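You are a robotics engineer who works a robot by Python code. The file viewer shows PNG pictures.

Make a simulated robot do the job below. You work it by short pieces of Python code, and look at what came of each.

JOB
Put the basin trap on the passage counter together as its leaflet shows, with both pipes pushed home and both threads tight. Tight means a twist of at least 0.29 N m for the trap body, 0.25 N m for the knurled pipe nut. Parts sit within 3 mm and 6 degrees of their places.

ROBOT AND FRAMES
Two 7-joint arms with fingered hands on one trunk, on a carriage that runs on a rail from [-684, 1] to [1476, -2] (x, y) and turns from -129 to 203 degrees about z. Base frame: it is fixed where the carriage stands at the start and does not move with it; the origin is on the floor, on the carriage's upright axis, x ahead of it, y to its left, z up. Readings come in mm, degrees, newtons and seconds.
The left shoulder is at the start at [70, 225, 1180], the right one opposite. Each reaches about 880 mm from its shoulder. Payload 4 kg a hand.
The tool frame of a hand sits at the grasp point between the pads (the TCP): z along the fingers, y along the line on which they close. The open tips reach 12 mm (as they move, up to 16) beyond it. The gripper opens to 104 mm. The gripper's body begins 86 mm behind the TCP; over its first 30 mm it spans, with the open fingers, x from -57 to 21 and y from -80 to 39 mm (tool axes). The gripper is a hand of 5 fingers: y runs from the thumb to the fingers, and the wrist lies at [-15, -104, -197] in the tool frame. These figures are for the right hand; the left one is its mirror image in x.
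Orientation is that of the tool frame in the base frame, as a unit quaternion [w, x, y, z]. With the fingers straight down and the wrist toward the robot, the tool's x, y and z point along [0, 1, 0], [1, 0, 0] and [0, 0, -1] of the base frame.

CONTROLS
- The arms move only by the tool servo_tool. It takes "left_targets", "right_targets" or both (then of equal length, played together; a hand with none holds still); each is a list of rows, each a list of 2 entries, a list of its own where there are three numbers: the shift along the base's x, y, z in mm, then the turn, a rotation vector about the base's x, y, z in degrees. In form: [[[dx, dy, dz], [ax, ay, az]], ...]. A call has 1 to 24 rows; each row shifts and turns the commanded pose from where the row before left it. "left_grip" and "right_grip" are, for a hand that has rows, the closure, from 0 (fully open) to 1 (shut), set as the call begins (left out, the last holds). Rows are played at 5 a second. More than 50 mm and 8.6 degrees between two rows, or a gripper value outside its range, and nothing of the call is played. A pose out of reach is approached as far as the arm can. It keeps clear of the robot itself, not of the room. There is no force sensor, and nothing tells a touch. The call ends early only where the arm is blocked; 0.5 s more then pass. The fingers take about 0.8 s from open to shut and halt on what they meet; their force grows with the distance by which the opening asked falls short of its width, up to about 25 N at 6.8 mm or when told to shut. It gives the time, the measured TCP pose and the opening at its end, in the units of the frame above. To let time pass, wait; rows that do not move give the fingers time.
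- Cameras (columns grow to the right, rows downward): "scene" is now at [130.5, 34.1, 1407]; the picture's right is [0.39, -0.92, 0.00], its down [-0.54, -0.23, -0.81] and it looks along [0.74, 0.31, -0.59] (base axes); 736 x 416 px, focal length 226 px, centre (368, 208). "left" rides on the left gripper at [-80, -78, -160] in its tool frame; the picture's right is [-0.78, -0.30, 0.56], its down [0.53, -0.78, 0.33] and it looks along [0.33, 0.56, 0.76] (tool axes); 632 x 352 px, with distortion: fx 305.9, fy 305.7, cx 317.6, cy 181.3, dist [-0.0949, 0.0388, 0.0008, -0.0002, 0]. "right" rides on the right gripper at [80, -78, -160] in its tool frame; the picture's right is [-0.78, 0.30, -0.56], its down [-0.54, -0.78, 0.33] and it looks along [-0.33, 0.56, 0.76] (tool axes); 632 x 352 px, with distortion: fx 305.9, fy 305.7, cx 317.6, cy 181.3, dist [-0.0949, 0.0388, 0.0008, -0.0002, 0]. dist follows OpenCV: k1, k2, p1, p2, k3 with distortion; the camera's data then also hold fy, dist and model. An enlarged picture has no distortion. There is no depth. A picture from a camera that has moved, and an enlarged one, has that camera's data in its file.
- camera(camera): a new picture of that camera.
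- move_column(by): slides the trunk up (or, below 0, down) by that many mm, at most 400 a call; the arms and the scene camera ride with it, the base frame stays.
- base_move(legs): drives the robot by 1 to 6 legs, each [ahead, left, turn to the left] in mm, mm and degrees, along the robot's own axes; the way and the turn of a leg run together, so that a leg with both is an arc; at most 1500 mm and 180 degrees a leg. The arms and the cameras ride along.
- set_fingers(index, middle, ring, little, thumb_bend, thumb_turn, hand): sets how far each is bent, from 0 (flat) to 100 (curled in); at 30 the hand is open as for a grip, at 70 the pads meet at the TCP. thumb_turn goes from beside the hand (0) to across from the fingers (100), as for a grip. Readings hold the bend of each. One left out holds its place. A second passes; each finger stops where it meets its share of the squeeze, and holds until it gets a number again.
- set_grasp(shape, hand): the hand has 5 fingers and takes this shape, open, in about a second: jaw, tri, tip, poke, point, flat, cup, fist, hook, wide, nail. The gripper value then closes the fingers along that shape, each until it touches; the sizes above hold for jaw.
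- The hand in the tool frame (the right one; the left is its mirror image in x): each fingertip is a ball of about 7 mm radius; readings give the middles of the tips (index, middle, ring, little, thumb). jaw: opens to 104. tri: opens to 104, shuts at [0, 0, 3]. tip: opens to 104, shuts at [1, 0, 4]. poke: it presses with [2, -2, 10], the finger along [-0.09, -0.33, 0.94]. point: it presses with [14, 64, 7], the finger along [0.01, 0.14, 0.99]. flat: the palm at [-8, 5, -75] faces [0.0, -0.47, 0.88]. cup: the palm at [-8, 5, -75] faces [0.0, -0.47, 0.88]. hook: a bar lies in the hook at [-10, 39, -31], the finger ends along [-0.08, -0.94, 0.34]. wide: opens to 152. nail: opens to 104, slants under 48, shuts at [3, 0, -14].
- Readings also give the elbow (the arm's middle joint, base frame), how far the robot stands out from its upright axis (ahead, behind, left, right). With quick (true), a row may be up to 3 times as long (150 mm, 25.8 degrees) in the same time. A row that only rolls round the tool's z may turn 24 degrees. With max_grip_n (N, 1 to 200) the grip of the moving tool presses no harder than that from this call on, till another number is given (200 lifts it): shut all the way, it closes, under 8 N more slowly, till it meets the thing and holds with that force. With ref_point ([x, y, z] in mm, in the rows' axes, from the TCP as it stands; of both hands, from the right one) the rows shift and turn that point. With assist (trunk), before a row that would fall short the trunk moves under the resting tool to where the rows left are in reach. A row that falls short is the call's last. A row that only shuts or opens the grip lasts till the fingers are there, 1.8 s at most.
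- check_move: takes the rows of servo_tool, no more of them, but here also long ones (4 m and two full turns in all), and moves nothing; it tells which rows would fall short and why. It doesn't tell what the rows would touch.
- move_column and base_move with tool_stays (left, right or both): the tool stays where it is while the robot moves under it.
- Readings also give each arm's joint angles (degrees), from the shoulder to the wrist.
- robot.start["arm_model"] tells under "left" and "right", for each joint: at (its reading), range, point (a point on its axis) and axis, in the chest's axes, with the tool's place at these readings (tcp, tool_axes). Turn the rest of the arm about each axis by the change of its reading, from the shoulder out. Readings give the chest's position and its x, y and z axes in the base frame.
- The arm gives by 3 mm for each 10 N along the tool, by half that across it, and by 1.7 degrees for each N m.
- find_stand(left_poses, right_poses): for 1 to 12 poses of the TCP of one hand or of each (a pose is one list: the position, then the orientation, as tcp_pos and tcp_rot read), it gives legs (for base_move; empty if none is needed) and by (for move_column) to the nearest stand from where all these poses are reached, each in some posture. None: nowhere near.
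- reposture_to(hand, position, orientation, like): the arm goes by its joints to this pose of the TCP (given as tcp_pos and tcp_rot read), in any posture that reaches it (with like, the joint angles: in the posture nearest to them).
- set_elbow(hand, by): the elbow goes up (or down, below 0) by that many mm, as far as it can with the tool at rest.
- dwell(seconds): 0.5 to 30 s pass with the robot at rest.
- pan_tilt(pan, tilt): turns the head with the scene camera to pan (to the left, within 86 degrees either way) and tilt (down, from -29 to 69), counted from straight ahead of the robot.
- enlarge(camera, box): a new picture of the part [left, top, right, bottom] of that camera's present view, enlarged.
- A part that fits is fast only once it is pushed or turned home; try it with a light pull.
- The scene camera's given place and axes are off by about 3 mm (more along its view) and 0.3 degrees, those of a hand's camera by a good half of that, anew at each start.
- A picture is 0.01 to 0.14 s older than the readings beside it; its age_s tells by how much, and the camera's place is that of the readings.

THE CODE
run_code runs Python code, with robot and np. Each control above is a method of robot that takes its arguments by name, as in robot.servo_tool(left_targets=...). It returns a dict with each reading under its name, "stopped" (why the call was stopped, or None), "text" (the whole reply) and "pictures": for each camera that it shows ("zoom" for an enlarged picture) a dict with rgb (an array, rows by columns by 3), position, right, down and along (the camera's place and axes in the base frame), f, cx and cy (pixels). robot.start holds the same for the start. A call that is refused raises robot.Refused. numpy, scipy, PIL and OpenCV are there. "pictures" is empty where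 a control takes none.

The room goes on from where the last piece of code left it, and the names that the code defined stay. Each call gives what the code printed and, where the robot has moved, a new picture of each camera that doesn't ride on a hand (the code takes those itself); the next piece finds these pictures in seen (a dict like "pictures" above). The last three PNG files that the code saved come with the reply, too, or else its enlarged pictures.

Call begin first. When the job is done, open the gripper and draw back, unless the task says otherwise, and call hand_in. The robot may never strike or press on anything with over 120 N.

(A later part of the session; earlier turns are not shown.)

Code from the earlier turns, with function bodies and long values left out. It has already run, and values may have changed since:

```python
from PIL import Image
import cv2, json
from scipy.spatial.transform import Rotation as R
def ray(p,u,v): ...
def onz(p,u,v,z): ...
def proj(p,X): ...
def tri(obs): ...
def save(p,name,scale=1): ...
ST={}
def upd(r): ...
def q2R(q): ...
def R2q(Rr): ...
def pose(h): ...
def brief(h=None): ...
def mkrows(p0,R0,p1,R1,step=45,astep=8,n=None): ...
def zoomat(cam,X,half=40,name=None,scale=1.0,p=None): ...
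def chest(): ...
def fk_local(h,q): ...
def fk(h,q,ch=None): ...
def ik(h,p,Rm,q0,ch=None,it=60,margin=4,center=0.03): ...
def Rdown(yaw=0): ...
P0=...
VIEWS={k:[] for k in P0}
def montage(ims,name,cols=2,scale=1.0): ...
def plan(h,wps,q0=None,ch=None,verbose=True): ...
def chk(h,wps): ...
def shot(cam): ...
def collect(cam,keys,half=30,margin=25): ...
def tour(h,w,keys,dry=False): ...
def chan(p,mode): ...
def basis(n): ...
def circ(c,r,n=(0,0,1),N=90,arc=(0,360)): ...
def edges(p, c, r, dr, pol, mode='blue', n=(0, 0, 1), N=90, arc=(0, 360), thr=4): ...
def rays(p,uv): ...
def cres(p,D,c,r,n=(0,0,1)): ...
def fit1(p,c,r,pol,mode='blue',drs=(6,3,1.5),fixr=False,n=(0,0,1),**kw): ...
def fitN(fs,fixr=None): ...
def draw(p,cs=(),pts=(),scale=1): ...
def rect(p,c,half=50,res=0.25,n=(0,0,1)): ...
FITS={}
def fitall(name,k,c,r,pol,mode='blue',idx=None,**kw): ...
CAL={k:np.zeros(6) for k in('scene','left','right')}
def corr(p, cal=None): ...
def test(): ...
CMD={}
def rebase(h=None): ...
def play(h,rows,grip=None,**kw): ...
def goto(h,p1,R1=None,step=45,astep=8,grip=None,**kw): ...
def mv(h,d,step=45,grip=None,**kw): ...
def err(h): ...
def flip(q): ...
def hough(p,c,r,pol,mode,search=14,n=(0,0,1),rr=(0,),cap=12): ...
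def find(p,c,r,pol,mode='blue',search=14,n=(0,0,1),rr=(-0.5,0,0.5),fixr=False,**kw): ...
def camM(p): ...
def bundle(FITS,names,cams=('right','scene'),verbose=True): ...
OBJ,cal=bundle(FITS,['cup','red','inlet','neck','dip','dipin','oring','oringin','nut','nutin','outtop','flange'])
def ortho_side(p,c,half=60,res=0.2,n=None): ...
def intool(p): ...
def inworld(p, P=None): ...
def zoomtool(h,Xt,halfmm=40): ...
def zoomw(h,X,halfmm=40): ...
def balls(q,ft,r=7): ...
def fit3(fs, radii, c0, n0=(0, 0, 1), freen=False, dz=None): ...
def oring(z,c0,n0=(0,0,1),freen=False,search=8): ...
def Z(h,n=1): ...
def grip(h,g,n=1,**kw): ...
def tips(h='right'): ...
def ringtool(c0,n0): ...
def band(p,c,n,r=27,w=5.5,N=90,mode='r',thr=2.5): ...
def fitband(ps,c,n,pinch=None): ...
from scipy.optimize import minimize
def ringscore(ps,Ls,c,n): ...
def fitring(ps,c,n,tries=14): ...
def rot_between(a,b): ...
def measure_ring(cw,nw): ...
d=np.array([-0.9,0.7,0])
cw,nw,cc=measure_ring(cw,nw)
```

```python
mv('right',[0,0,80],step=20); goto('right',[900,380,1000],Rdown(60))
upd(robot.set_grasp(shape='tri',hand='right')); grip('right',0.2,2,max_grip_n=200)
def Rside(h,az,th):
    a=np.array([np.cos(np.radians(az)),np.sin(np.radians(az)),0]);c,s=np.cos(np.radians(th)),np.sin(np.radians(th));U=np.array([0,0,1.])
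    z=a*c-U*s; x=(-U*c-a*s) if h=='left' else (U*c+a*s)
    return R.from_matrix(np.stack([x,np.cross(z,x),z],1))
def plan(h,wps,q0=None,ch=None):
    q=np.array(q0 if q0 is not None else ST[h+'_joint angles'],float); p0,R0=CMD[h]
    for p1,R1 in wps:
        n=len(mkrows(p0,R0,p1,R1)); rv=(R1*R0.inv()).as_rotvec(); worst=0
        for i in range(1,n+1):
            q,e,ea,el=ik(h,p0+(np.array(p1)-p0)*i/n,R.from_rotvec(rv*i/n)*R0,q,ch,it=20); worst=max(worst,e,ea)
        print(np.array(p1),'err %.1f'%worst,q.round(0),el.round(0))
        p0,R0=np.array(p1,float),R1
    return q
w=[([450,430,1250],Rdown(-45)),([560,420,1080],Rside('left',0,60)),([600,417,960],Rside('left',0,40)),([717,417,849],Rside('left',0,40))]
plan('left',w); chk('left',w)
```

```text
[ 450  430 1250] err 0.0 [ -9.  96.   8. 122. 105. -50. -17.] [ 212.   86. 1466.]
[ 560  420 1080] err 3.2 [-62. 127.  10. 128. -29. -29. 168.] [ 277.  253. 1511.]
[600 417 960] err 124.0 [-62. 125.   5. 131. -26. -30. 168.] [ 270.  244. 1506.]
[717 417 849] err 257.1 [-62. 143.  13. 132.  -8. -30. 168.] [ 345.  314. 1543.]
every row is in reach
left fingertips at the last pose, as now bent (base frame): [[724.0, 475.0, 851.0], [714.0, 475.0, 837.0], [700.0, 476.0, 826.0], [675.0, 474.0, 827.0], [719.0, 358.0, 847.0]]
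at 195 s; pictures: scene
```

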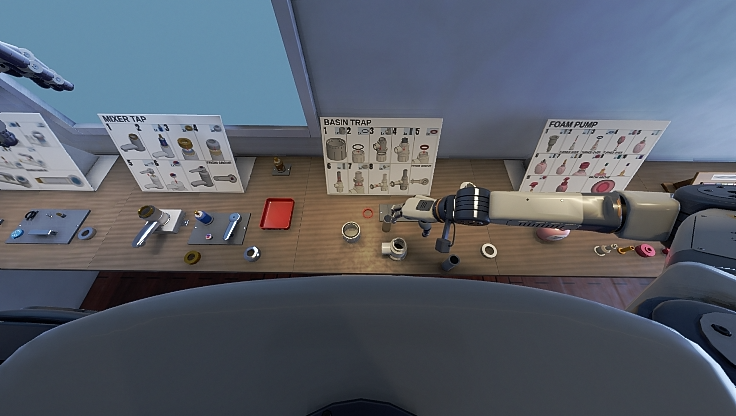

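```python
seed=[20,20,70,90,0,-60,-60]
for p1,R1 in [([717,417,849],Rside('left',0,40)),([717,417,849],Rside('left',-30,40)),([717,417,849],Rside('left',30,40)),([717,417,920],Rside('left',0,10)),([580,420,1000],Rside('left',0,40)),([520,430,1150],Rside('left',0,50)),([600,430,1000],Rdown(-30))]:
    for sd in (seed,[20,20,70,90,80,-60,-60],[20,20,70,90,-80,60,60],[20,20,70,90,0,60,60]):
        q,e,ea,el=ik('left',np.array(p1,float),R1,sd,it=80); print(p1,round(e,1),round(ea,1),q.round(0),el.round(0))
    print()
```

```text
[717, 417, 849] 0.0 0.0 [ -7.  18. -26.  81.  78. -22. -11.] [ 452.   45. 1106.]
[717, 417, 849] 0.0 0.0 [ -6.  18. -26.  81.  78. -22. -11.] [ 451.   45. 1106.]
[717, 417, 849] 0.0 0.0 [ -11.    6.   -9.   81. -111.   36.  161.] [ 520.   22. 1095.]
[717, 417, 849] 0.0 0.0 [ -10.    8.  -12.   81. -109.   33.  162.] [ 506.   25. 1096.]

[717, 417, 849] 0.0 0.0 [  7.  14. -21.  65.  84. -57. -35.] [ 472.  124. 1105.]
[717, 417, 849] 0.0 0.0 [  7.  15. -22.  65.  85. -56. -35.] [ 469.  125. 1106.]
[717, 417, 849] 0.0 0.0 [ 19.  28. -54.  65. -64.  38. 140.] [ 402.  172. 1144.]
[717, 417, 849] 0.0 0.0 [ 28.  32. -74.  65. -41.  31. 130.] [ 383.  207. 1171.]

[717, 417, 849] 0.0 0.0 [-21.  -3. -11.  87.  17.  -9.  37.] [ 572.  -35. 1107.]
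[717, 417, 849] 0.0 0.0 [-21.  -4. -10.  87.  21.  -9.  32.] [ 576.  -36. 1107.]
[717, 417, 849] 0.0 0.0 [ -21.  -19.    7.   87. -125.   20.  160.] [ 660.  -30. 1124.]
[717, 417, 849] 0.0 0.0 [-19.   2. -17.  87. -14.  -9.  74.] [ 543.  -29. 1104.]

[717, 417, 920] 0.0 0.0 [ -9.   5.  -2.  74. 104. -53. -32.] [ 524.   32. 1094.]
[717, 417, 920] 0.0 0.0 [ -9.   5.  -2.  74. 104. -53. -32.] [ 524.   32. 1094.]
[717, 417, 920] 0.0 0.0 [  3.  30. -46.  74. -13.  32. 117.] [ 390.   91. 1132.]
[717, 417, 920] 0.0 0.0 [ 10.  35. -61.  74.  11.  32. 101.] [ 369.  123. 1149.]

[580, 420, 1000] 0.0 0.0 [-17.  30.  -1. 107.  75. -45.   6.] [ 381.   -2. 1143.]
[580, 420, 1000] 0.0 0.0 [-16.  31.  -2. 107.  75. -44.   6.] [ 377.   -1. 1146.]
[580, 420, 1000] 0.0 0.0 [  -8.   -5.   27.  107. -124.   80.  168.] [ 572.   35. 1093.]
[580, 420, 1000] 0.0 0.0 [ 19.  67. -66. 107.  35.   1.  78.] [ 242.  118. 1295.]

[520, 430, 1150] 0.0 0.0 [-14.  49.  10. 125.  72. -57.  31.] [ 291.   28. 1213.]
[520, 430, 1150] 0.0 0.0 [-14.  50.  10. 125.  72. -57.  31.] [ 289.   28. 1216.]
[520, 430, 1150] 11.0 4.6 [  13.  -13.   44.  126. -142.  111.  168.] [ 612.  156. 1109.]
[520, 430, 1150] 0.0 0.0 [-40. 100.   6. 125.  60.  -6.  71.] [ 214.  114. 1465.]

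[600, 430, 1000] 0.0 0.0 [  2.  38. -28. 120.  29. -63.   9.] [ 346.   91. 1160.]
[600, 430, 1000] 0.0 0.0 [  3.  39. -29. 120.  29. -62.  11.] [ 341.   94. 1164.]
[600, 430, 1000] 0.0 0.0 [  -7.    6.   -2.  120. -158.   79.  155.] [ 517.   44. 1093.]
[600, 430, 1000] 0.0 0.0 [  -7.    6.   -2.  120. -158.   79.  155.] [ 517.   44. 1093.]
at 195 s; pictures: none, as the robot has not moved
```

```python
w=[([450,470,1250],Rside('left',0,70)),([560,440,1080],Rside('left',0,50)),([600,420,1000],Rside('left',0,40))]
chk('left',w)
for p1,R1 in w:
    r=goto('left',p1,R1,step=35,astep=6); print(ST['left_joint angles'],ST['left_elbow'],ST['stands out'])
    if r.get('bad'): break
upd(robot.set_grasp(shape='tri',hand='left')); pl=shot('left'); save(pl,'a.png',2); brief('left')
```

```text
every row is in reach
left fingertips at the last pose, as now bent (base frame): [[607.0, 478.0, 1002.0], [597.0, 478.0, 988.0], [583.0, 479.0, 977.0], [558.0, 477.0, 978.0], [602.0, 361.0, 998.0]]
[-14.5, 94.2, 11.8, 122.9, 83.9, -44.8, 43.4] [211.8, 88.2, 1451.8] [552.0, 228.0, 1682.0, 921.0]
[-65.4, 130.0, 8.4, 119.6, 119.9, 29.6, 25.1] [284.9, 269.7, 1506.3] [524.0, 228.0, 1682.0, 921.0]
!! None ['left hand out of reach, approached as far as the arm can: row 1 (row 1: joint 1 at its end (1 is at the shoulder); short by 24.0 mm and 3.0 degrees)']
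[-66.3, 140.1, 1.9, 118.7, 117.2, 39.9, 34.7] [329.0, 310.0, 1518.0] [522.0, 228.0, 1682.0, 921.0]
left pos [ 564.1  442.2 1072.4] x [-0.76  0.   -0.65] y [ 0.  1. -0.] z [ 0.65 -0.   -0.76] w 102.3 J [-66.4, 140.1, 2.0, 118.7, 117.3, 39.9, 34.6]
t 201.9 stopped None
at 202 s; pictures: scene, a.png
```

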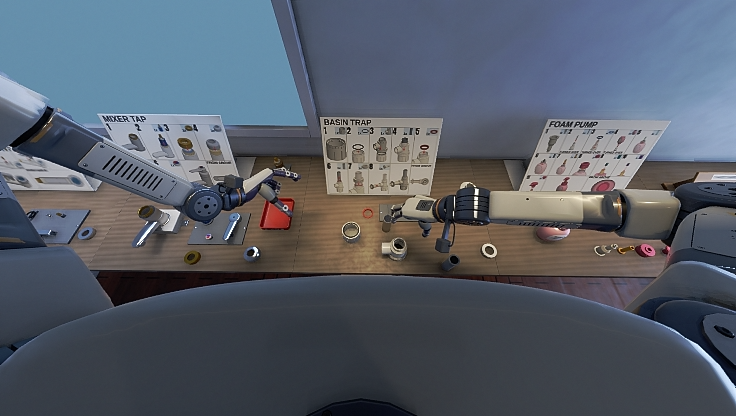

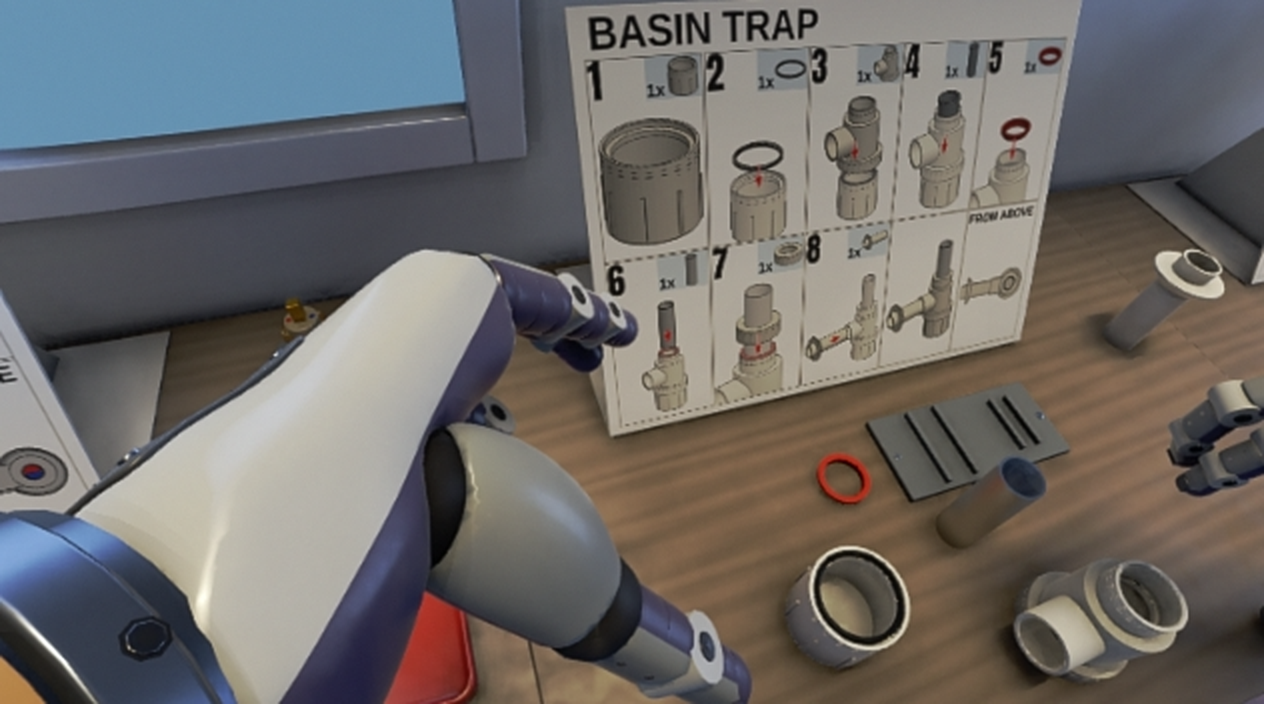

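```python
r=upd(robot.set_elbow(hand='left',by=-330)); print(r['stopped'],r['text'].split('\n')[-1]); brief('left'); print(ST['left_elbow'])
```

```text
None head pan, tilt: [-0.1, 62.0]
left pos [ 564.1  442.2 1072.4] x [-0.76  0.   -0.65] y [ 0.  1. -0.] z [ 0.65 -0.   -0.76] w 102.3 J [-66.4, 140.1, 2.0, 118.7, 117.2, 39.9, 34.6]
t 202.5 stopped None
[329.0, 310.0, 1518.0]
at 203 s; pictures: scene
```

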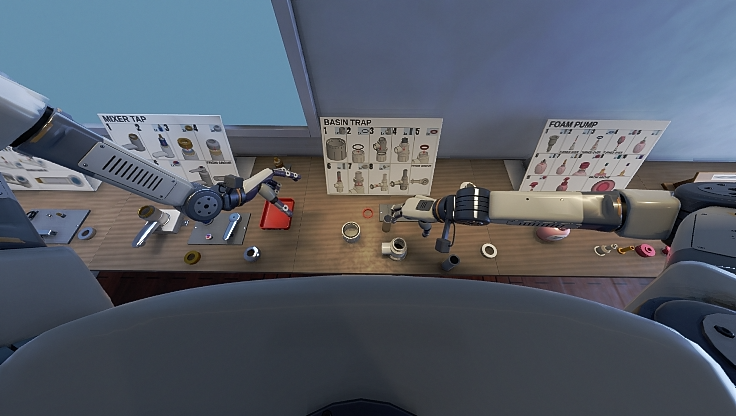

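```python
r=goto('left',[470,460,1230],Rside('left',0,65),step=35,astep=6); print(ST['left_joint angles'],ST['left_elbow'])
Pt=np.array([540,440,1180.]); Rt=Rside('left',0,45)
q,e,ea,el=ik('left',Pt,Rt,[10,45,-20,120,60,-50,20],it=14); print(q,e,ea,el)
r=upd(robot.reposture_to(hand='left',position=Pt.tolist(),orientation=R2q(Rt),like=q.tolist())); print(r['stopped']); CMD['left']=(Pt,Rt); brief('left'); print(ST['left_elbow'],err('left'))
```

```text
[-16.9, 127.2, -12.6, 125.3, 112.6, -1.7, 32.5] [274.0, 139.8, 1620.9]
[-10.88  58.66   4.11 125.78  77.23 -47.92  38.41] 1.6077746776921858e-13 1.4158520612599528e-14 [ 258.13   48.09 1256.23]
None
left pos [ 540.1  440.  1178.9] x [-0.71 -0.   -0.71] y [-0.  1.  0.] z [ 0.71  0.   -0.71] w 102.3 J [-11.1, 59.0, 4.1, 125.7, 77.5, -47.5, 38.4]
t 207.5 stopped None
[257.4, 47.0, 1259.6] (array([ 0.1,  0. , -1.1]), array([0.06, 0.08, 0.15]))
at 208 s; pictures: scene
```

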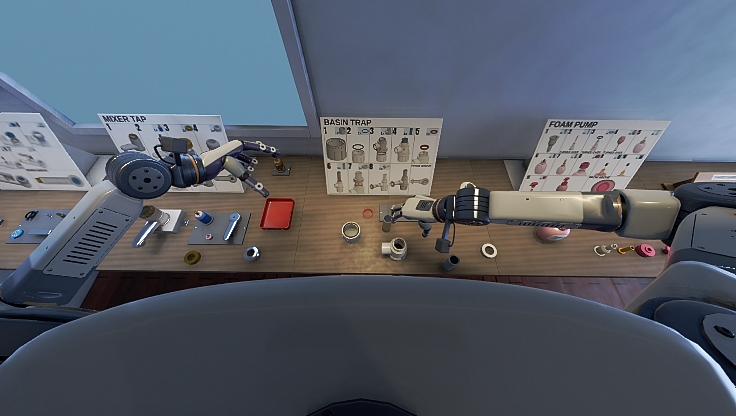

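```python
r=upd(robot.set_elbow(hand='left',by=-100)); print(ST['left_joint angles'],ST['left_elbow'])
for k in P0: P0[k]=list(P0[k])
P0.update(cup=[717,417,860],red=[777,509,826],inlet=[847,446,880],body=[882,357,870])
n0={k:len(VIEWS[k]) for k in VIEWS}
w=[([600,440,1060],Rside('left',0,45)),([640,430,980],Rside('left',0,40)),([660,440,980],Rside('left',-30,60)),([680,400,970],Rside('left',30,60)),([700,430,980],Rside('left',0,85)),([610,420,940],Rside('left',0,40))]
TL=[]
for p1,R1 in w:
    r=goto('left',p1,R1,step=35,astep=6)
    if r.get('bad'): break
    upd(robot.dwell(seconds=0.5)); p,got=collect('left',['cup','red','inlet','body']); TL.append(p); print(got,ST['left_joint angles'],ST['left_elbow'],err('left'))
montage(TL,'a.png',2,1.2)
```

```text
[-5.9, 36.4, 13.7, 125.7, 70.6, -70.7, 30.6] [344.3, 55.2, 1159.3]
['cup', 'red', 'inlet', 'body'] [-11.4, 26.1, 1.4, 118.2, 58.6, -57.9, 20.9] [399.5, 23.8, 1128.1] (array([-1.9, -2.3,  3.9]), array([ 0.15, -0.03, -0.06]))
['cup', 'red', 'inlet', 'body'] [-13.7, 19.3, -4.2, 106.4, 62.4, -47.2, 7.8] [439.9, 8.2, 1113.3] (array([ 1.3, -1.2,  2.4]), array([ 0.15,  0.31, -0.06]))
['cup', 'red', 'inlet', 'body'] [4.1, 26.7, -18.9, 101.8, 60.1, -62.8, -4.9] [402.7, 106.6, 1127.9] (array([-0.3, -0.3,  0.6]), array([-0.03, -0.11,  0.01]))
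['cup', 'red', 'inlet'] [-22.9, 3.8, -19.0, 120.4, -16.5, -52.9, 61.2] [537.2, -47.8, 1111.9] (array([-0.3, -0.2, -1. ]), array([-0.08,  0.01, -0.16]))
['cup', 'red', 'inlet'] [0.2, 14.8, -35.0, 116.1, -6.5, -75.3, 40.1] [473.2, 80.1, 1100.9] (array([-0.1,  1. ,  0.8]), array([-0.11, -0.27, -0.  ]))
['cup', 'red', 'inlet', 'body'] [-5.5, 45.5, -32.4, 98.0, 88.4, -17.2, 3.5] [315.9, 57.9, 1185.4] (array([ 0.4,  1. , -1.2]), array([ 0.3 ,  0.2 , -0.11]))
at 222 s; pictures: scene, a.png
```

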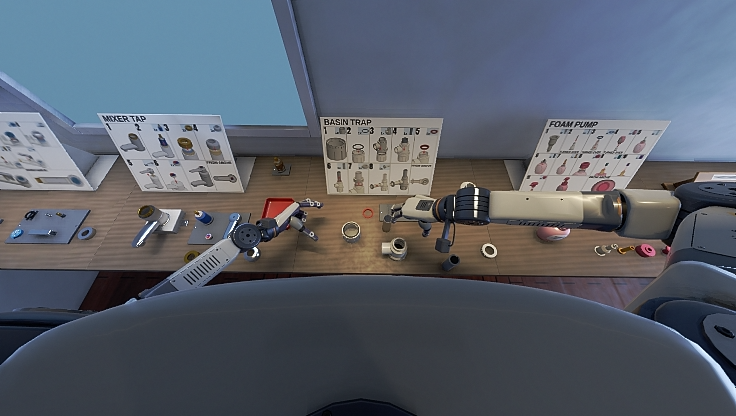

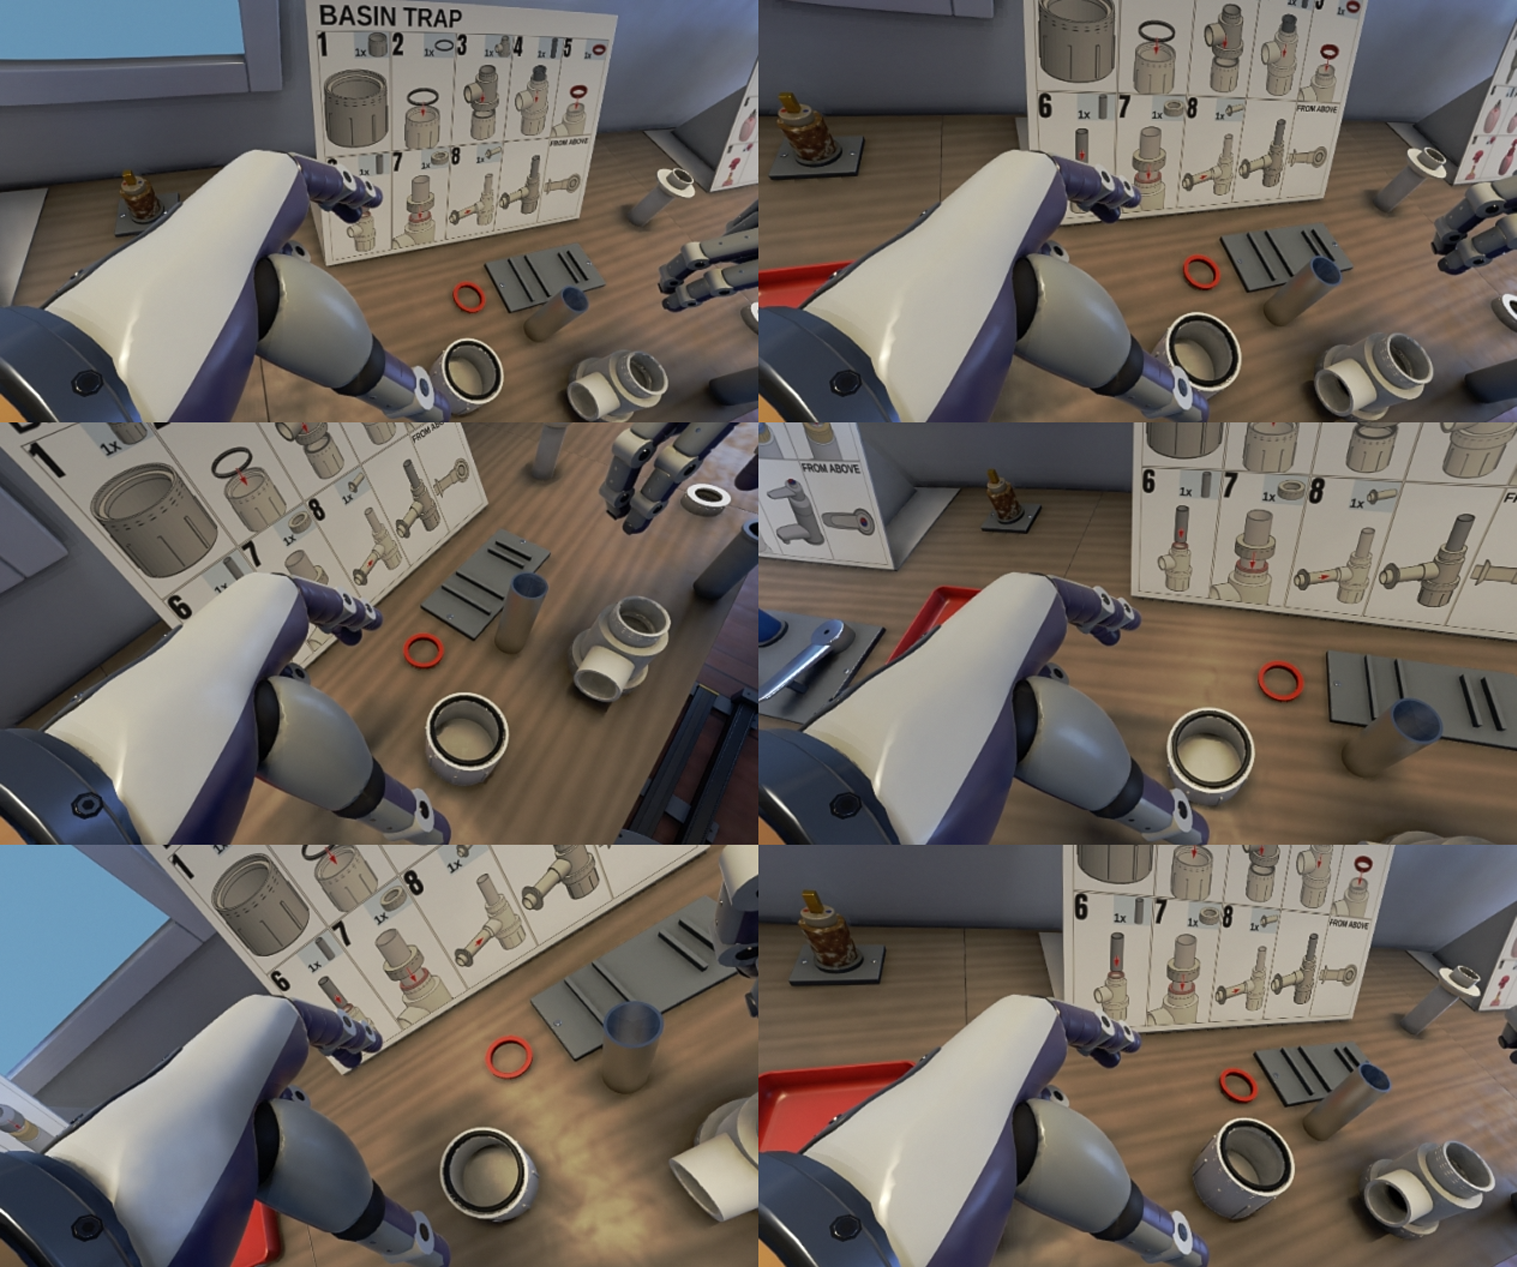

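```python
for name,k,pol,mode in (('cup','cup',-1,'blue'),('red','red',-1,'red'),('inlet','inlet',-1,'br'),('neck','body',-1,'blue')):
    o=OBJ[name]; out=[]
    for p in VIEWS[k][n0[k]:]:
        f=find(p,o[:3],o[3],pol,mode,search=8,thr=2.5)
        if f and f['nin']>=50: FITS[name].append(f)
        out.append(((f['c'][:2]-o[:2]).round(1).tolist(),round(f['r']-o[3],2),f['nin']) if f else None)
    print(name,out)
OBJ2,cal2=bundle(FITS,['cup','red','inlet','neck','dip','dipin','oring','oringin','nut','nutin','outtop','flange'],cams=('right','scene','left'))
```

```text
cup [([-1.6, -1.0], np.float64(0.21), 90), ([-3.8, -0.0], np.float64(0.05), 84), ([-0.6, -1.4], np.float64(0.2), 89), ([-1.9, -1.2], np.float64(0.21), 90), ([-0.3, -1.2], np.float64(0.16), 90), ([-1.7, -1.4], np.float64(0.23), 90)]
red [([-1.3, 0.0], np.float64(0.15), 90), ([-3.5, 0.6], np.float64(0.14), 90), ([-0.0, -0.3], np.float64(0.18), 90), ([-1.6, -0.3], np.float64(0.16), 90), ([-0.1, -0.3], np.float64(0.14), 88), ([-0.8, -0.2], np.float64(0.26), 90)]
inlet [([-0.7, -0.2], np.float64(-0.01), 89), ([-3.5, 0.4], np.float64(0.02), 80), ([0.5, -0.8], np.float64(0.03), 89), ([-1.0, -0.9], np.float64(-0.02), 88), ([0.4, -0.8], np.float64(-0.02), 88), ([-0.5, -1.0], np.float64(0.08), 89)]
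neck [([-0.1, -0.8], np.float64(0.11), 90), ([-3.3, 0.1], np.float64(0.02), 90), ([0.9, -1.4], np.float64(0.16), 90), ([-0.4, -1.7], np.float64(0.11), 90)]
cup [717.06 416.56 874.24  32.01] +- [0.45 0.45 1.08 0.05]
red [776.68 508.79 824.93  21.4 ] +- [0.42 0.45 1.12 0.04]
inlet [846.75 446.4  909.16  16.04] +- [0.35 0.36 1.08 0.04]
neck [882.21 357.02 903.32  21.5 ] +- [0.34 0.36 1.08 0.04]
dip [1055.14  305.93  904.29   18.2 ] +- [0.37 0.37 1.11 0.05]
dipin [1055.12  305.96  904.28   13.65] +- [0.37 0.37 1.11 0.04]
oring [1128.27  373.59  822.15   29.22] +- [0.4  0.39 1.16 0.06]
oringin [1128.3   373.54  821.55   24.84] +- [0.4  0.39 1.16 0.05]
nut [1213.89  359.91  835.57   25.56] +- [0.47 0.45 1.18 0.06]
nutin [1213.96  359.87  835.37   16.4 ] +- [0.47 0.45 1.18 0.05]
outtop [1149.68  570.91  928.83   16.02] +- [0.47 0.53 1.16 0.05]
flange [1149.7   570.98  913.82   30.09] +- [0.48 0.54 1.17 0.08]
{'right': array([-0.04, -1.12,  2.46,  0.06, -0.03, -0.07]), 'scene': array([ 2.26,  3.42,  2.  , -0.16,  0.29, -0.04]), 'left': array([ 0.75, -0.21,  3.32, -0.18,  0.07,  0.02])} [0.67 0.52 0.93 0.06 0.05 0.06 0.95 1.05 1.44 0.09 0.09 0.09 0.68 0.79
 1.04 0.07 0.08 0.08]
view sd [0.43 0.51 0.4  0.04 0.04 0.05] rms 0.47365594191974386
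at 222 s; pictures: none, as the robot has not moved
```

```python
CAL.update(cal2); OBJ=OBJ2; ZC=820.0; CUP=OBJ['cup'][:3].copy(); B=OBJ['neck'][:2].copy()
vs=[corr(v) for v in VIEWS['body'][n0['body']:]]
c0=[B[0]-55,B[1],ZC+42]
fs=[find(v,c0,16.5,1,'blue',8,(-1,0,0),rr=(-1,-.5,0,.5,1),thr=2) for v in vs]
print([(f['c'],f['r'],f['nin']) for f in fs])
montage([rect(v,c0,35,0.2,(-1,0,0)) for v in vs]+[draw(v,[(f['c'],f['r'],(-1,0,0))])[:,140:490] for v,f in zip(vs,fs)],'a.png',4)
```

```text
[(array([827.21, 355.54, 862.18]), np.float64(17.047839609691156), 66), (array([827.21, 355.92, 858.15]), np.float64(16.301182985002217), 90), (array([827.21, 355.12, 862.43]), np.float64(16.898204608435414), 67), (array([827.21, 354.3 , 860.33]), np.float64(16.331855899565664), 85)]
at 222 s; pictures: a.png
```

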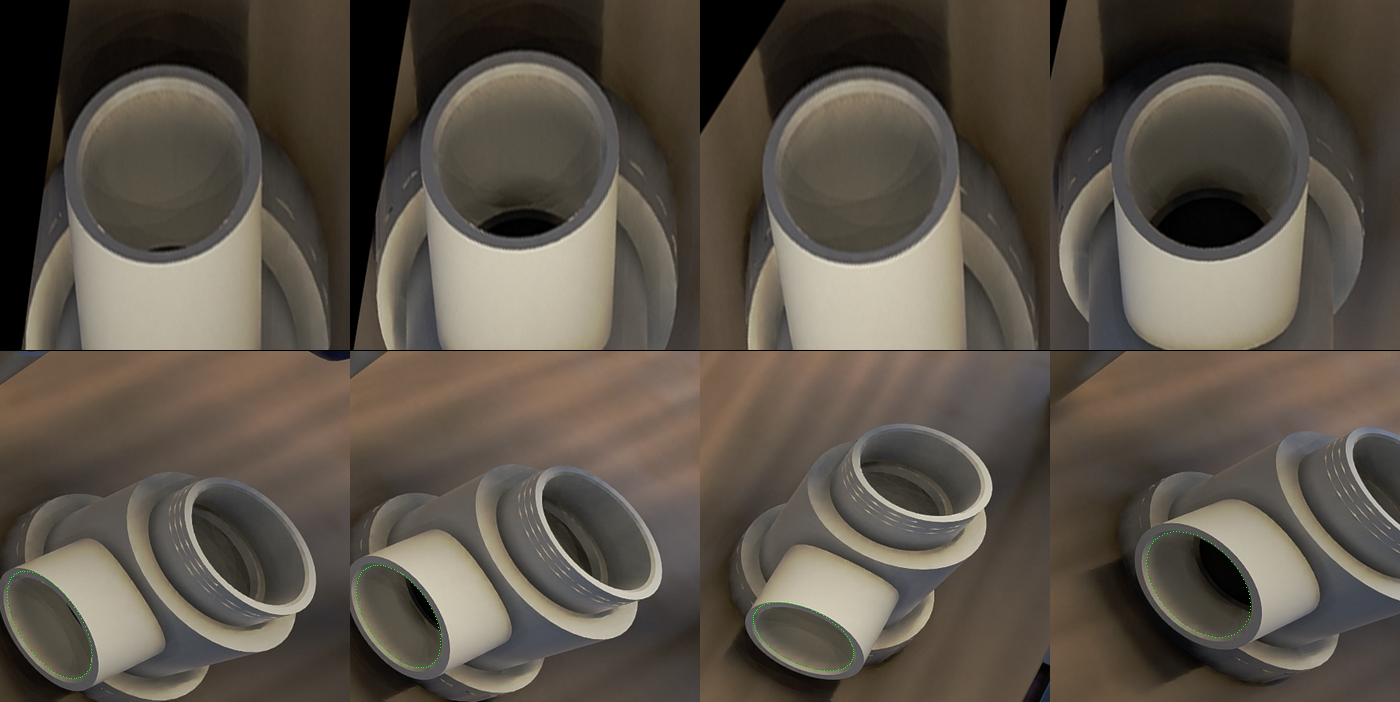

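```python
def findz(z,c,r,pol,mode='blue',search=6,**kw):
    f=find(z,c,r,pol,mode,search,thr=2.5,**kw); c3,n,e=fit3([f],[r],f['c']); return f,c3
Rb=Rdown(120); NECK=OBJ['neck'][:3].copy()
w=[([*B,960],Rb),([*B,899],Rb),([*CUP[:2],960],Rb),([*CUP[:2],945],Rdown(0)),([*CUP[:2],945],Rdown(180))]
plan('right',w); chk('right',w)
goto('right',[*B,960],Rb,grip=0.33); upd(robot.dwell(seconds=0.5))
z=zoomw('right',NECK,50); f,c3=findz(z,NECK,21.5,-1); print(f['c'],f['r'],f['nin'],c3); ims=[draw(z,[(f['c'],f['r'])])]
if np.linalg.norm(f['c']-NECK)<4:
    goto('right',[*f['c'][:2],925],step=12); upd(robot.dwell(seconds=0.5))
    z=zoomw('right',NECK,50); f,c3=findz(z,NECK,21.5,-1); print(f['c'],f['r'],f['nin'],c3,err('right')); ims.append(draw(z,[(f['c'],f['r'])]))
montage(ims,'a.png',2,1.3)
```

```text
[882.21 357.02 960.  ] err 0.0 [ 38.  44. -72. 102.  87. -65. -75.] [1218.  240. 1232.]
[882.21 357.02 899.  ] err 0.0 [ 32.  39. -69.  92.  84. -64. -82.] [1196.  225. 1200.]
[717.06 416.56 960.  ] err 0.0 [ 43.  15. -70.  80.  79. -70. -68.] [1065.  305. 1192.]
[717.06 416.56 945.  ] err 0.0 [ 11.   4. -57.  99. -20. -82.  58.] [1003.  146. 1099.]
[717.06 416.56 945.  ] err 0.0 [  54.   -4.  -83.   52.   87.  -96. -124.] [ 954.  346. 1235.]
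every row is in reach
right fingertips at the last pose, as now bent (base frame): [[725.0, 369.0, 939.0], [708.0, 369.0, 939.0], [692.0, 425.0, 998.0], [681.0, 427.0, 1005.0], [717.0, 467.0, 940.0]]
[885.65 355.82 903.32] 22.006322663000514 57 [888.26 355.06 908.79]
[883.5  355.63 903.32] 21.362037228895822 61 [882.5  355.87 901.73] (array([-0.75,  1.48,  0.2 ]), array([ 0.1 , -0.06,  0.16]))
at 227 s; pictures: scene, a.png
```

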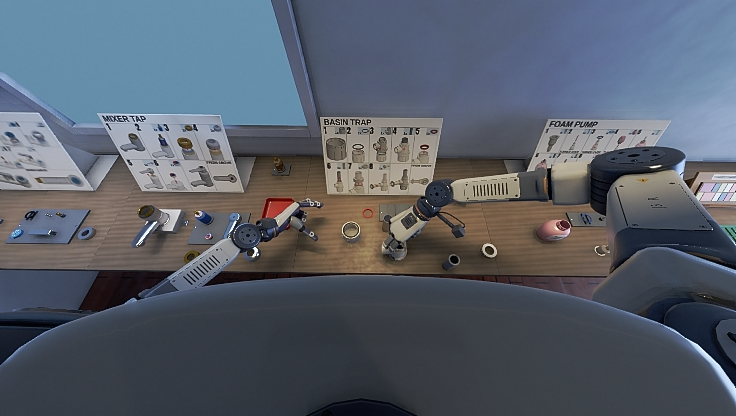

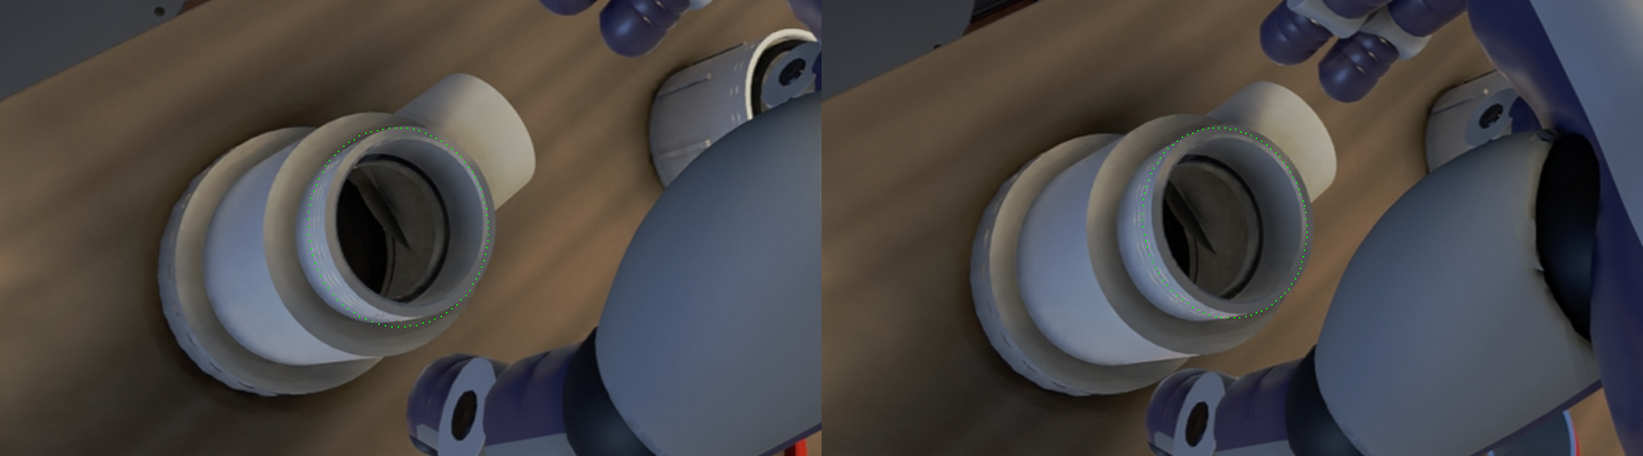

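```python
MODELS={
 'body':dict(circ=[[83.3,21.5],[83.3,18.7],[66.5,21.5],[66.5,28],[14.5,28],[14.5,36],[0,36]],sol=lambda c:[(c[2][0],c[0][0],c[0][1]),(c[4][0],c[3][0],c[3][1]),(0,c[5][0],c[5][1])]),
 'cup':dict(circ=[[54,32],[54,29.7],[0,32]],sol=lambda c:[(0,c[0][0],c[0][1])]),
}
def tens(p,sig):
    key=('T',sig)
    if key not in p:
        I=np.log(p['rgb'].astype(np.float32)+25); I=cv2.GaussianBlur(I,(0,0),sig)
        gx=cv2.Sobel(I,cv2.CV_32F,1,0,ksize=3)/8*sig; gy=cv2.Sobel(I,cv2.CV_32F,0,1,ksize=3)/8*sig
        p[key]=np.stack([(gx*gx).sum(2),(gx*gy).sum(2),(gy*gy).sum(2)],2)
    return p[key]
def mpoints(m,N=60,circs=None,sil=None):
    a=np.linspace(0,2*np.pi,N,endpoint=False);cs=np.stack([np.cos(a),np.sin(a),0*a],1);tn=np.stack([-np.sin(a),np.cos(a),0*a],1)
    circs=m['circ'] if circs is None else circs
    return np.concatenate([cs*r+[0,0,z] for z,r in circs]),np.concatenate([tn for _ in circs])
def visible(m,X,o,circs=None):
    sol=m['sol'](m['circ'] if circs is None else circs); d=o-X; d/=np.linalg.norm(d,axis=1)[:,None]; vis=np.ones(len(X),bool)
    for t in (0.8,2,4,7,11,16,22,30,40,55,75):
        Y=X+d*t; rr=np.hypot(Y[:,0],Y[:,1])
        for z0,z1,r in sol: vis&=~((Y[:,2]>z0+0.05)&(Y[:,2]<z1-0.05)&(rr<r-0.05))
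    return vis
def silh(m,o,circs=None):
    X=[];ph=np.arctan2(o[1],o[0]);D=np.hypot(o[0],o[1])
    for z0,z1,r in m['sol'](m['circ'] if circs is None else circs):
        if D<r*1.3: continue
        for s in(1,-1):
            an=ph+s*np.arccos(r/D)
            for zz in np.arange(z0+1.5,z1-1,3): X.append([r*np.cos(an),r*np.sin(an),zz])
    X=np.array(X).reshape(-1,3); return X,np.tile([0,0,1.],(len(X),1))
def frame(n):
    e1,e2,n=basis(n); return np.stack([e1,e2,n],1)
def prep(p,m,c,n,circs=None):
    F=frame(n);o=(np.array(p['position'])-c)@F; X,T=mpoints(m,circs=circs); X2,T2=silh(m,o,circs); X=np.vstack([X,X2]);T=np.vstack([T,T2]); v=visible(m,X,o,circs); return X[v],T[v]
def escore(p,X,T,sig,g0=0.05):
    uv=proj(p,X);t=proj(p,X+T*0.3)-uv;t/=np.linalg.norm(t,axis=1)[:,None]+1e-9;nx,ny=-t[:,1],t[:,0]
    J=cv2.remap(tens(p,sig),(uv[:,0]-0.5).astype(np.float32)[None],(uv[:,1]-0.5).astype(np.float32)[None],cv2.INTER_LINEAR,borderValue=0)[0]
    gn=np.maximum(J[:,0]*nx*nx+2*J[:,1]*nx*ny+J[:,2]*ny*ny,0); g=gn/np.sqrt(J[:,0]+J[:,2]+1e-9)
    return g/(g+g0)
def fitpart(ps,name,c,n=(0,0,1),free='xy',spread=3,tries=8,piv=None,verbose=True):
    m=MODELS[name] if isinstance(name,str) else name; c=np.array(c,float); F0=frame(n); piv=np.mean([z for z,r in m['circ']]) if piv is None else piv
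    ps=ps if isinstance(ps,list) else [ps]; PT=[prep(p,m,c,n) for p in ps]; nd={'xy':2,'xyz':3,'all':5}[free]; rng=np.random.default_rng(1)
    def un(x):
        x=np.r_[x,np.zeros(5-len(x))]; F=F0@R.from_rotvec([x[3]/40,x[4]/40,0]).as_matrix(); return c+F0@x[:3]+(F0[:,2]-F[:,2])*piv,F
    def sc(x,sig):
        cc,F=un(x); return -np.mean(np.concatenate([escore(p,cc+X@F.T,T@F.T,sig) for p,(X,T) in zip(ps,PT)]))
    cand=rng.normal(0,1,(150*nd,nd))*np.array([spread,spread,spread,spread/3,spread/3])[:nd]; cand[0]=0
    ss=np.array([sc(x,2.5) for x in cand]); res=[]
    for x in cand[np.argsort(ss)[:tries]]:
        for sig,st in((2.5,0.8),(1.0,0.3)):
            s=minimize(sc,x,args=(sig,),method='Nelder-Mead',options=dict(initial_simplex=np.vstack([x,x+np.eye(nd)*st]),xatol=0.02,fatol=1e-4,maxfev=300)); x=s.x
        res.append((s.fun,x))
    res.sort(key=lambda t:t[0]); cc,F=un(res[0][1])
    if verbose: print(name if isinstance(name,str) else 'part','at',cc,'n',np.round(F[:,2],3).tolist(),'score %.2f'%-res[0][0])
    return cc,F[:,2]
def drawpart(p,parts,scale=1.0,crop=None):
    im=cv2.resize(p['rgb'],None,fx=scale,fy=scale,interpolation=cv2.INTER_CUBIC)
    for name,c,n in parts:
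        m=MODELS[name] if isinstance(name,str) else name; X,T=prep(p,m,np.array(c,float),n)
        for u,v in proj(p,np.array(c)+X@frame(n).T): cv2.circle(im,(int(u*scale),int(v*scale)),0,(0,255,0),-1)
    return im
def refine_dims(name,views,poses,fixed=()):
    m=MODELS[name]; cs=np.array(m['circ'],float)
    for i in range(len(cs)):
        if i in fixed: continue
        best=(-1,)
        for dz in np.arange(-2.5,2.6,0.25):
            for dr in np.arange(-1,1.05,0.2):
                c2=cs.copy();c2[i]+=[dz,dr];X,T=mpoints(m,circs=[c2[i]]);s=[]
                for p,(c,n) in zip(views,poses):
                    F=frame(n);v=visible(m,X,(np.array(p['position'])-c)@F,c2.tolist())
                    if v.any(): s.append(escore(p,c+X[v]@F.T,T[v]@F.T,1.0))
                s=np.concatenate(s).mean() if s else 0
                if s>best[0]: best=(s,c2[i].copy())
        print(i,cs[i],'->',best); cs[i]=best[1]
    return cs.round(2).tolist()
vs=[corr(VIEWS['body'][i]) for i in (0,1,2,4,5,6,8)]+[corr(v) for v in VIEWS['body'][n0['body']:]]+[z]
ps_=[fitpart(v,'body',[*B,ZC],free='xy',tries=3) for v in vs]
nc=refine_dims('body',vs,ps_,fixed=(0,))
```

```text
body at [882.03 357.   820.  ] n [0.0, 0.0, 1.0] score 0.68
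body at [881.61 355.97 820.  ] n [0.0, 0.0, 1.0] score 0.62
body at [882.84 357.   820.  ] n [0.0, 0.0, 1.0] score 0.68
body at [882.38 357.1  820.  ] n [0.0, 0.0, 1.0] score 0.57
body at [882.29 356.81 820.  ] n [0.0, 0.0, 1.0] score 0.71
body at [882.27 357.67 820.  ] n [0.0, 0.0, 1.0] score 0.67
body at [882.44 356.43 820.  ] n [0.0, 0.0, 1.0] score 0.67
body at [882.71 356.79 820.  ] n [0.0, 0.0, 1.0] score 0.55
body at [879.97 358.08 820.  ] n [0.0, 0.0, 1.0] score 0.57
body at [882.71 356.22 820.  ] n [0.0, 0.0, 1.0] score 0.58
body at [883.06 356.12 820.  ] n [0.0, 0.0, 1.0] score 0.55
body at [881.77 355.94 820.  ] n [0.0, 0.0, 1.0] score 0.63
1 [83.3 18.7] -> (np.float64(0.8136114123578041), array([82.55, 18.5 ]))
2 [66.5 21.5] -> (np.float64(0.7019485593227298), array([66. , 21.3]))
3 [66.5 28. ] -> (np.float64(0.7547492941886383), array([65.5, 29. ]))
4 [14.5 28. ] -> (np.float64(0.5335088570404821), array([16.25, 28.8 ]))
5 [14.5 36. ] -> (np.float64(0.6801595353023159), array([16.5, 36. ]))
6 [ 0. 36.] -> (np.float64(0.6636965045741838), array([-2. , 35.2]))
at 227 s; pictures: none, as the robot has not moved
```

```python
MODELS['body']['circ']=[[83.3,21.5],[83,18.6],[66,21.4],[66,29],[16,29],[16,36],[0,36]]
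ps_=[fitpart(v,'body',[*B,ZC],free='xy',tries=2,verbose=False) for v in vs]
nc=refine_dims('body',vs,ps_,fixed=())
vc=[corr(VIEWS['cup'][i]) for i in (0,1,2,3,4,5,6,7,9)]+[corr(v) for v in VIEWS['cup'][n0['cup']:]]
pc=[fitpart(v,'cup',[*CUP[:2],ZC],free='xy',tries=2,verbose=False) for v in vc]
nc2=refine_dims('cup',vc,pc)
montage([drawpart(vs[i],[('body',*ps_[i])],1.2) for i in (5,9,10,11)],'a.png',2)
```

```text
0 [83.3 21.5] -> (np.float64(0.7540257445960903), array([83.55, 21.5 ]))
1 [83.  18.6] -> (np.float64(0.8151301205635296), array([82.75, 18.6 ]))
2 [66.  21.4] -> (np.float64(0.8180651863562247), array([65.5, 21. ]))
3 [66. 29.] -> (np.float64(0.7705846766934019), array([65.5, 29. ]))
4 [16. 29.] -> (np.float64(0.6302000303464221), array([15.25, 28.8 ]))
5 [16. 36.] -> (np.float64(0.6900459828726482), array([16.75, 36.  ]))
6 [ 0. 36.] -> (np.float64(0.668963453034918), array([-0.75, 35.6 ]))
0 [54. 32.] -> (np.float64(0.8621834730992001), array([54., 32.]))
1 [54.  29.7] -> (np.float64(0.7727541839380024), array([53.5, 29.7]))
2 [ 0. 32.] -> (np.float64(0.8185292755226734), array([-0.5, 31. ]))
at 227 s; pictures: a.png
```

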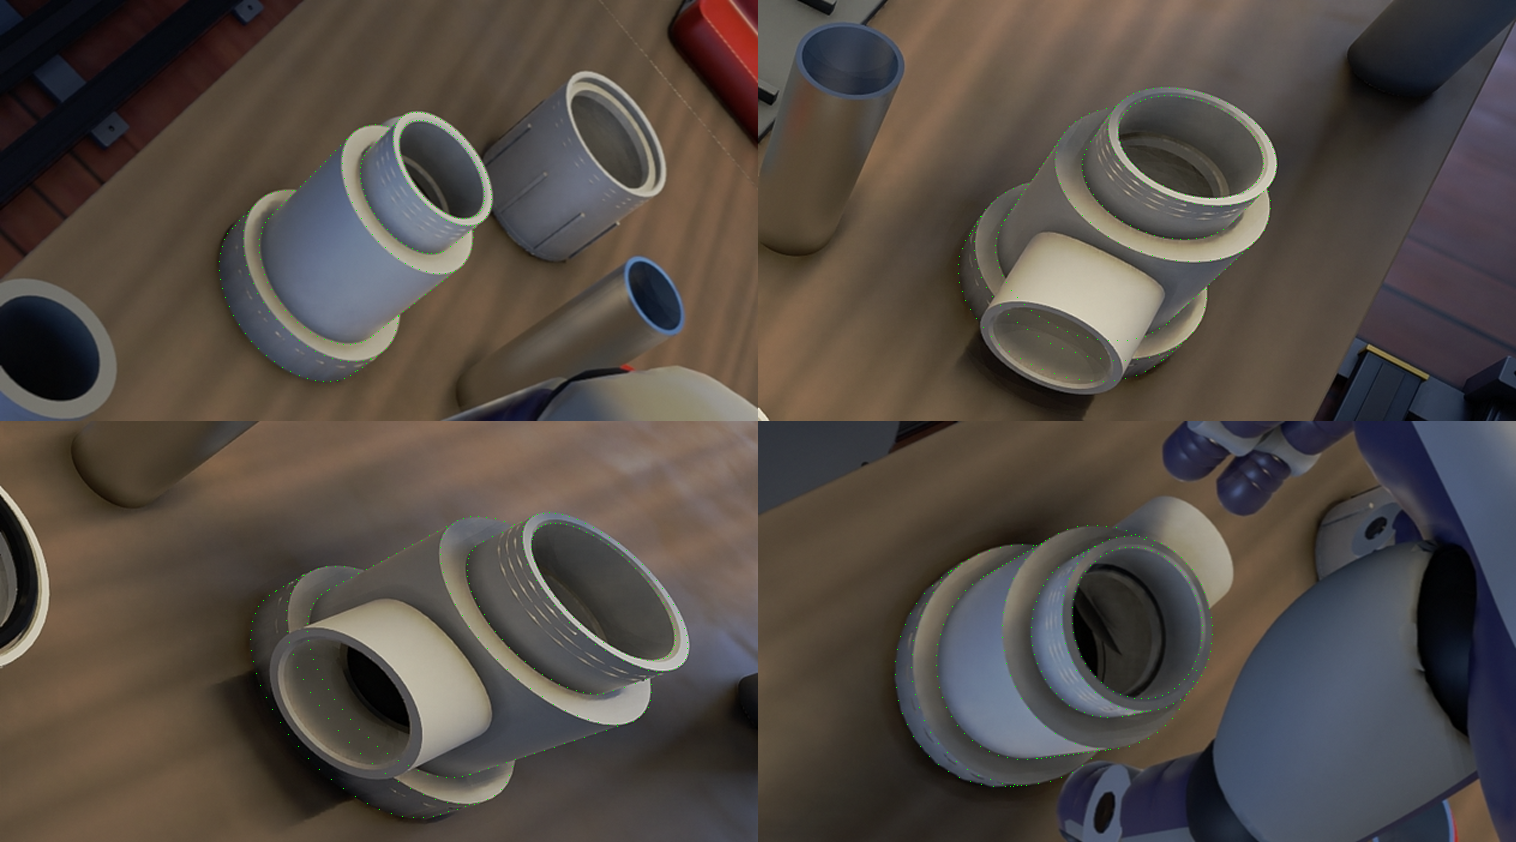

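```python
MODELS['body']['circ']=[[83.4,21.5],[83.0,18.6],[65.6,21.2],[65.6,29],[16,28.9],[16.4,36],[0,35.8]]
MODELS['cup']['circ']=[[54,32],[53.8,29.7],[0,31.3]]
def totool(h,c,n):
    p,Rr=CMD[h]; return Rr.inv().apply(c-p),Rr.inv().apply(n)
def toworld(h,c,n):
    p,Rr=CMD[h]; return p+Rr.apply(c),Rr.apply(n)
def dw(s=0.5): return upd(robot.dwell(seconds=s))
cb,nb=ps_[-1]
goto('right',[cb[0],cb[1],898.5],step=8); dw()
z=zoomw('right',cb+[0,0,50],55); cb,nb=fitpart(z,'body',cb,tries=3); print('in tool',totool('right',cb,nb))
d=cb-CMD['right'][0]; d[2]=0
if np.linalg.norm(d)>0.7: mv('right',d)
grip('right',1.0,1,max_grip_n=20); dw(); print(ST['right_grip_width'],tips().tolist(),err('right'))
z=zoomw('right',cb+[0,0,50],55); cb,nb=fitpart(z,'body',cb,free='all',spread=1.5,tries=3); ims=[drawpart(z,[('body',cb,nb)],1.3)]
mv('right',[0,0,15],step=5); dw()
z=zoomw('right',cb+[0,0,65],55); cb,nb=fitpart(z,'body',cb+[0,0,15],free='all',spread=1.5,tries=3); ims.append(drawpart(z,[('body',cb,nb)],1.3)); print('in tool',totool('right',cb,nb),ST['right_grip_width'])
montage(ims,'a.png',2)
```

```text
body at [881.74 356.38 820.  ] n [0.0, 0.0, 1.0] score 0.66
in tool (array([-0.12, -0.45, 78.5 ]), array([ 0.,  0., -1.]))
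32.9 [[9.5, 22.1, 4.7], [-9.4, 23.1, 3.5], [-25.4, -6.5, -62.9], [-35.9, -6.6, -68.8], [1.0, -27.6, 2.5]] (array([ 1.29, -0.05,  0.3 ]), array([ 0.1 , -0.06,  0.16]))
body at [882.57 356.86 818.19] n [-0.007, 0.004, 1.0] score 0.65
body at [882.62 356.79 833.29] n [-0.006, 0.005, 1.0] score 0.65
in tool (array([-0.04, -1.42, 80.21]), array([-0.01,  0.  , -1.  ])) 32.9
at 232 s; pictures: scene, a.png
```

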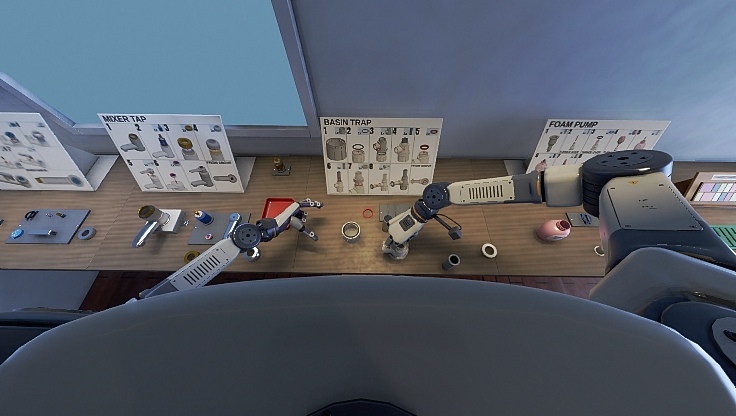

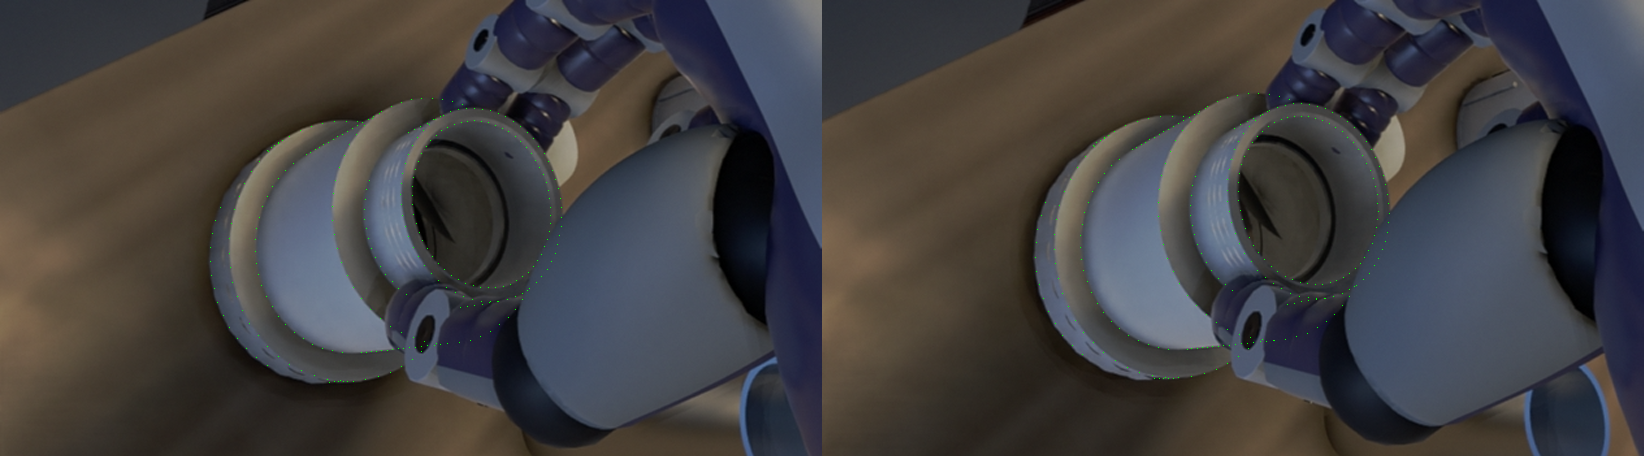

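```python
BT=totool('right',cb,nb)
goto('left',[595,430,915],Rside('left',0,20),step=20,astep=5); print(ST['left_joint angles'],ST['left_elbow'])
mv('right',[0,0,55],step=20)
Rb2=rot_between(nb,[0,0,1])*CMD['right'][1]
goto('right',CUP+[0,0,14]-Rb2.apply(BT[0]),Rb2,step=20); dw(1)
def look2(cb,nb,cc,half=60,cams=('left','scene','right'),free='xyz',name='a.png'):
    ims=[];out={}
    for cam in cams:
        z=zoomw(cam,(cb+cc)/2+[0,0,35],half)
        print(cam,end=': '); c1,n1=fitpart(z,'cup',cc,tries=3,spread=2); print(cam,end=': '); c2,n2=fitpart(z,'body',cb,nb,free=free,tries=3,spread=1.5); print('   diff',c2-c1)
        ims.append(drawpart(z,[('cup',c1,n1),('body',c2,n2)],1.2)); out[cam]=(z,c1,c2,n2)
    montage(ims,name,2); return out
CC=np.array([*CUP[:2],ZC]); cb,nb=toworld('right',*BT); print(cb,nb,err('right'))
o=look2(cb,nb,CC,70,free='xy')
```

```text
[-6.2, 28.1, -14.4, 73.7, 123.9, -45.2, -35.7] [392.5, 47.2, 1130.6]
[717.06 416.56 888.24] [ 0. -0.  1.] (array([ 3.32, -0.71,  0.24]), array([0.25, 0.11, 0.15]))
left: cup at [717.03 415.95 820.  ] n [0.0, 0.0, 1.0] score 0.57
left: body at [721.29 415.51 888.24] n [0.0, -0.0, 1.0] score 0.50
   diff [ 4.26 -0.43 68.24]
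scene: cup at [714.34 424.54 820.  ] n [0.0, 0.0, 1.0] score 0.54
scene: body at [720.45 415.89 888.24] n [0.0, -0.0, 1.0] score 0.66
   diff [ 6.12 -8.65 68.24]
right: cup at [725.99 409.54 820.  ] n [0.0, 0.0, 1.0] score 0.49
right: body at [717.05 416.5  888.24] n [0.0, -0.0, 1.0] score 0.64
   diff [-8.95  6.96 68.24]
at 238 s; pictures: scene, a.png
```

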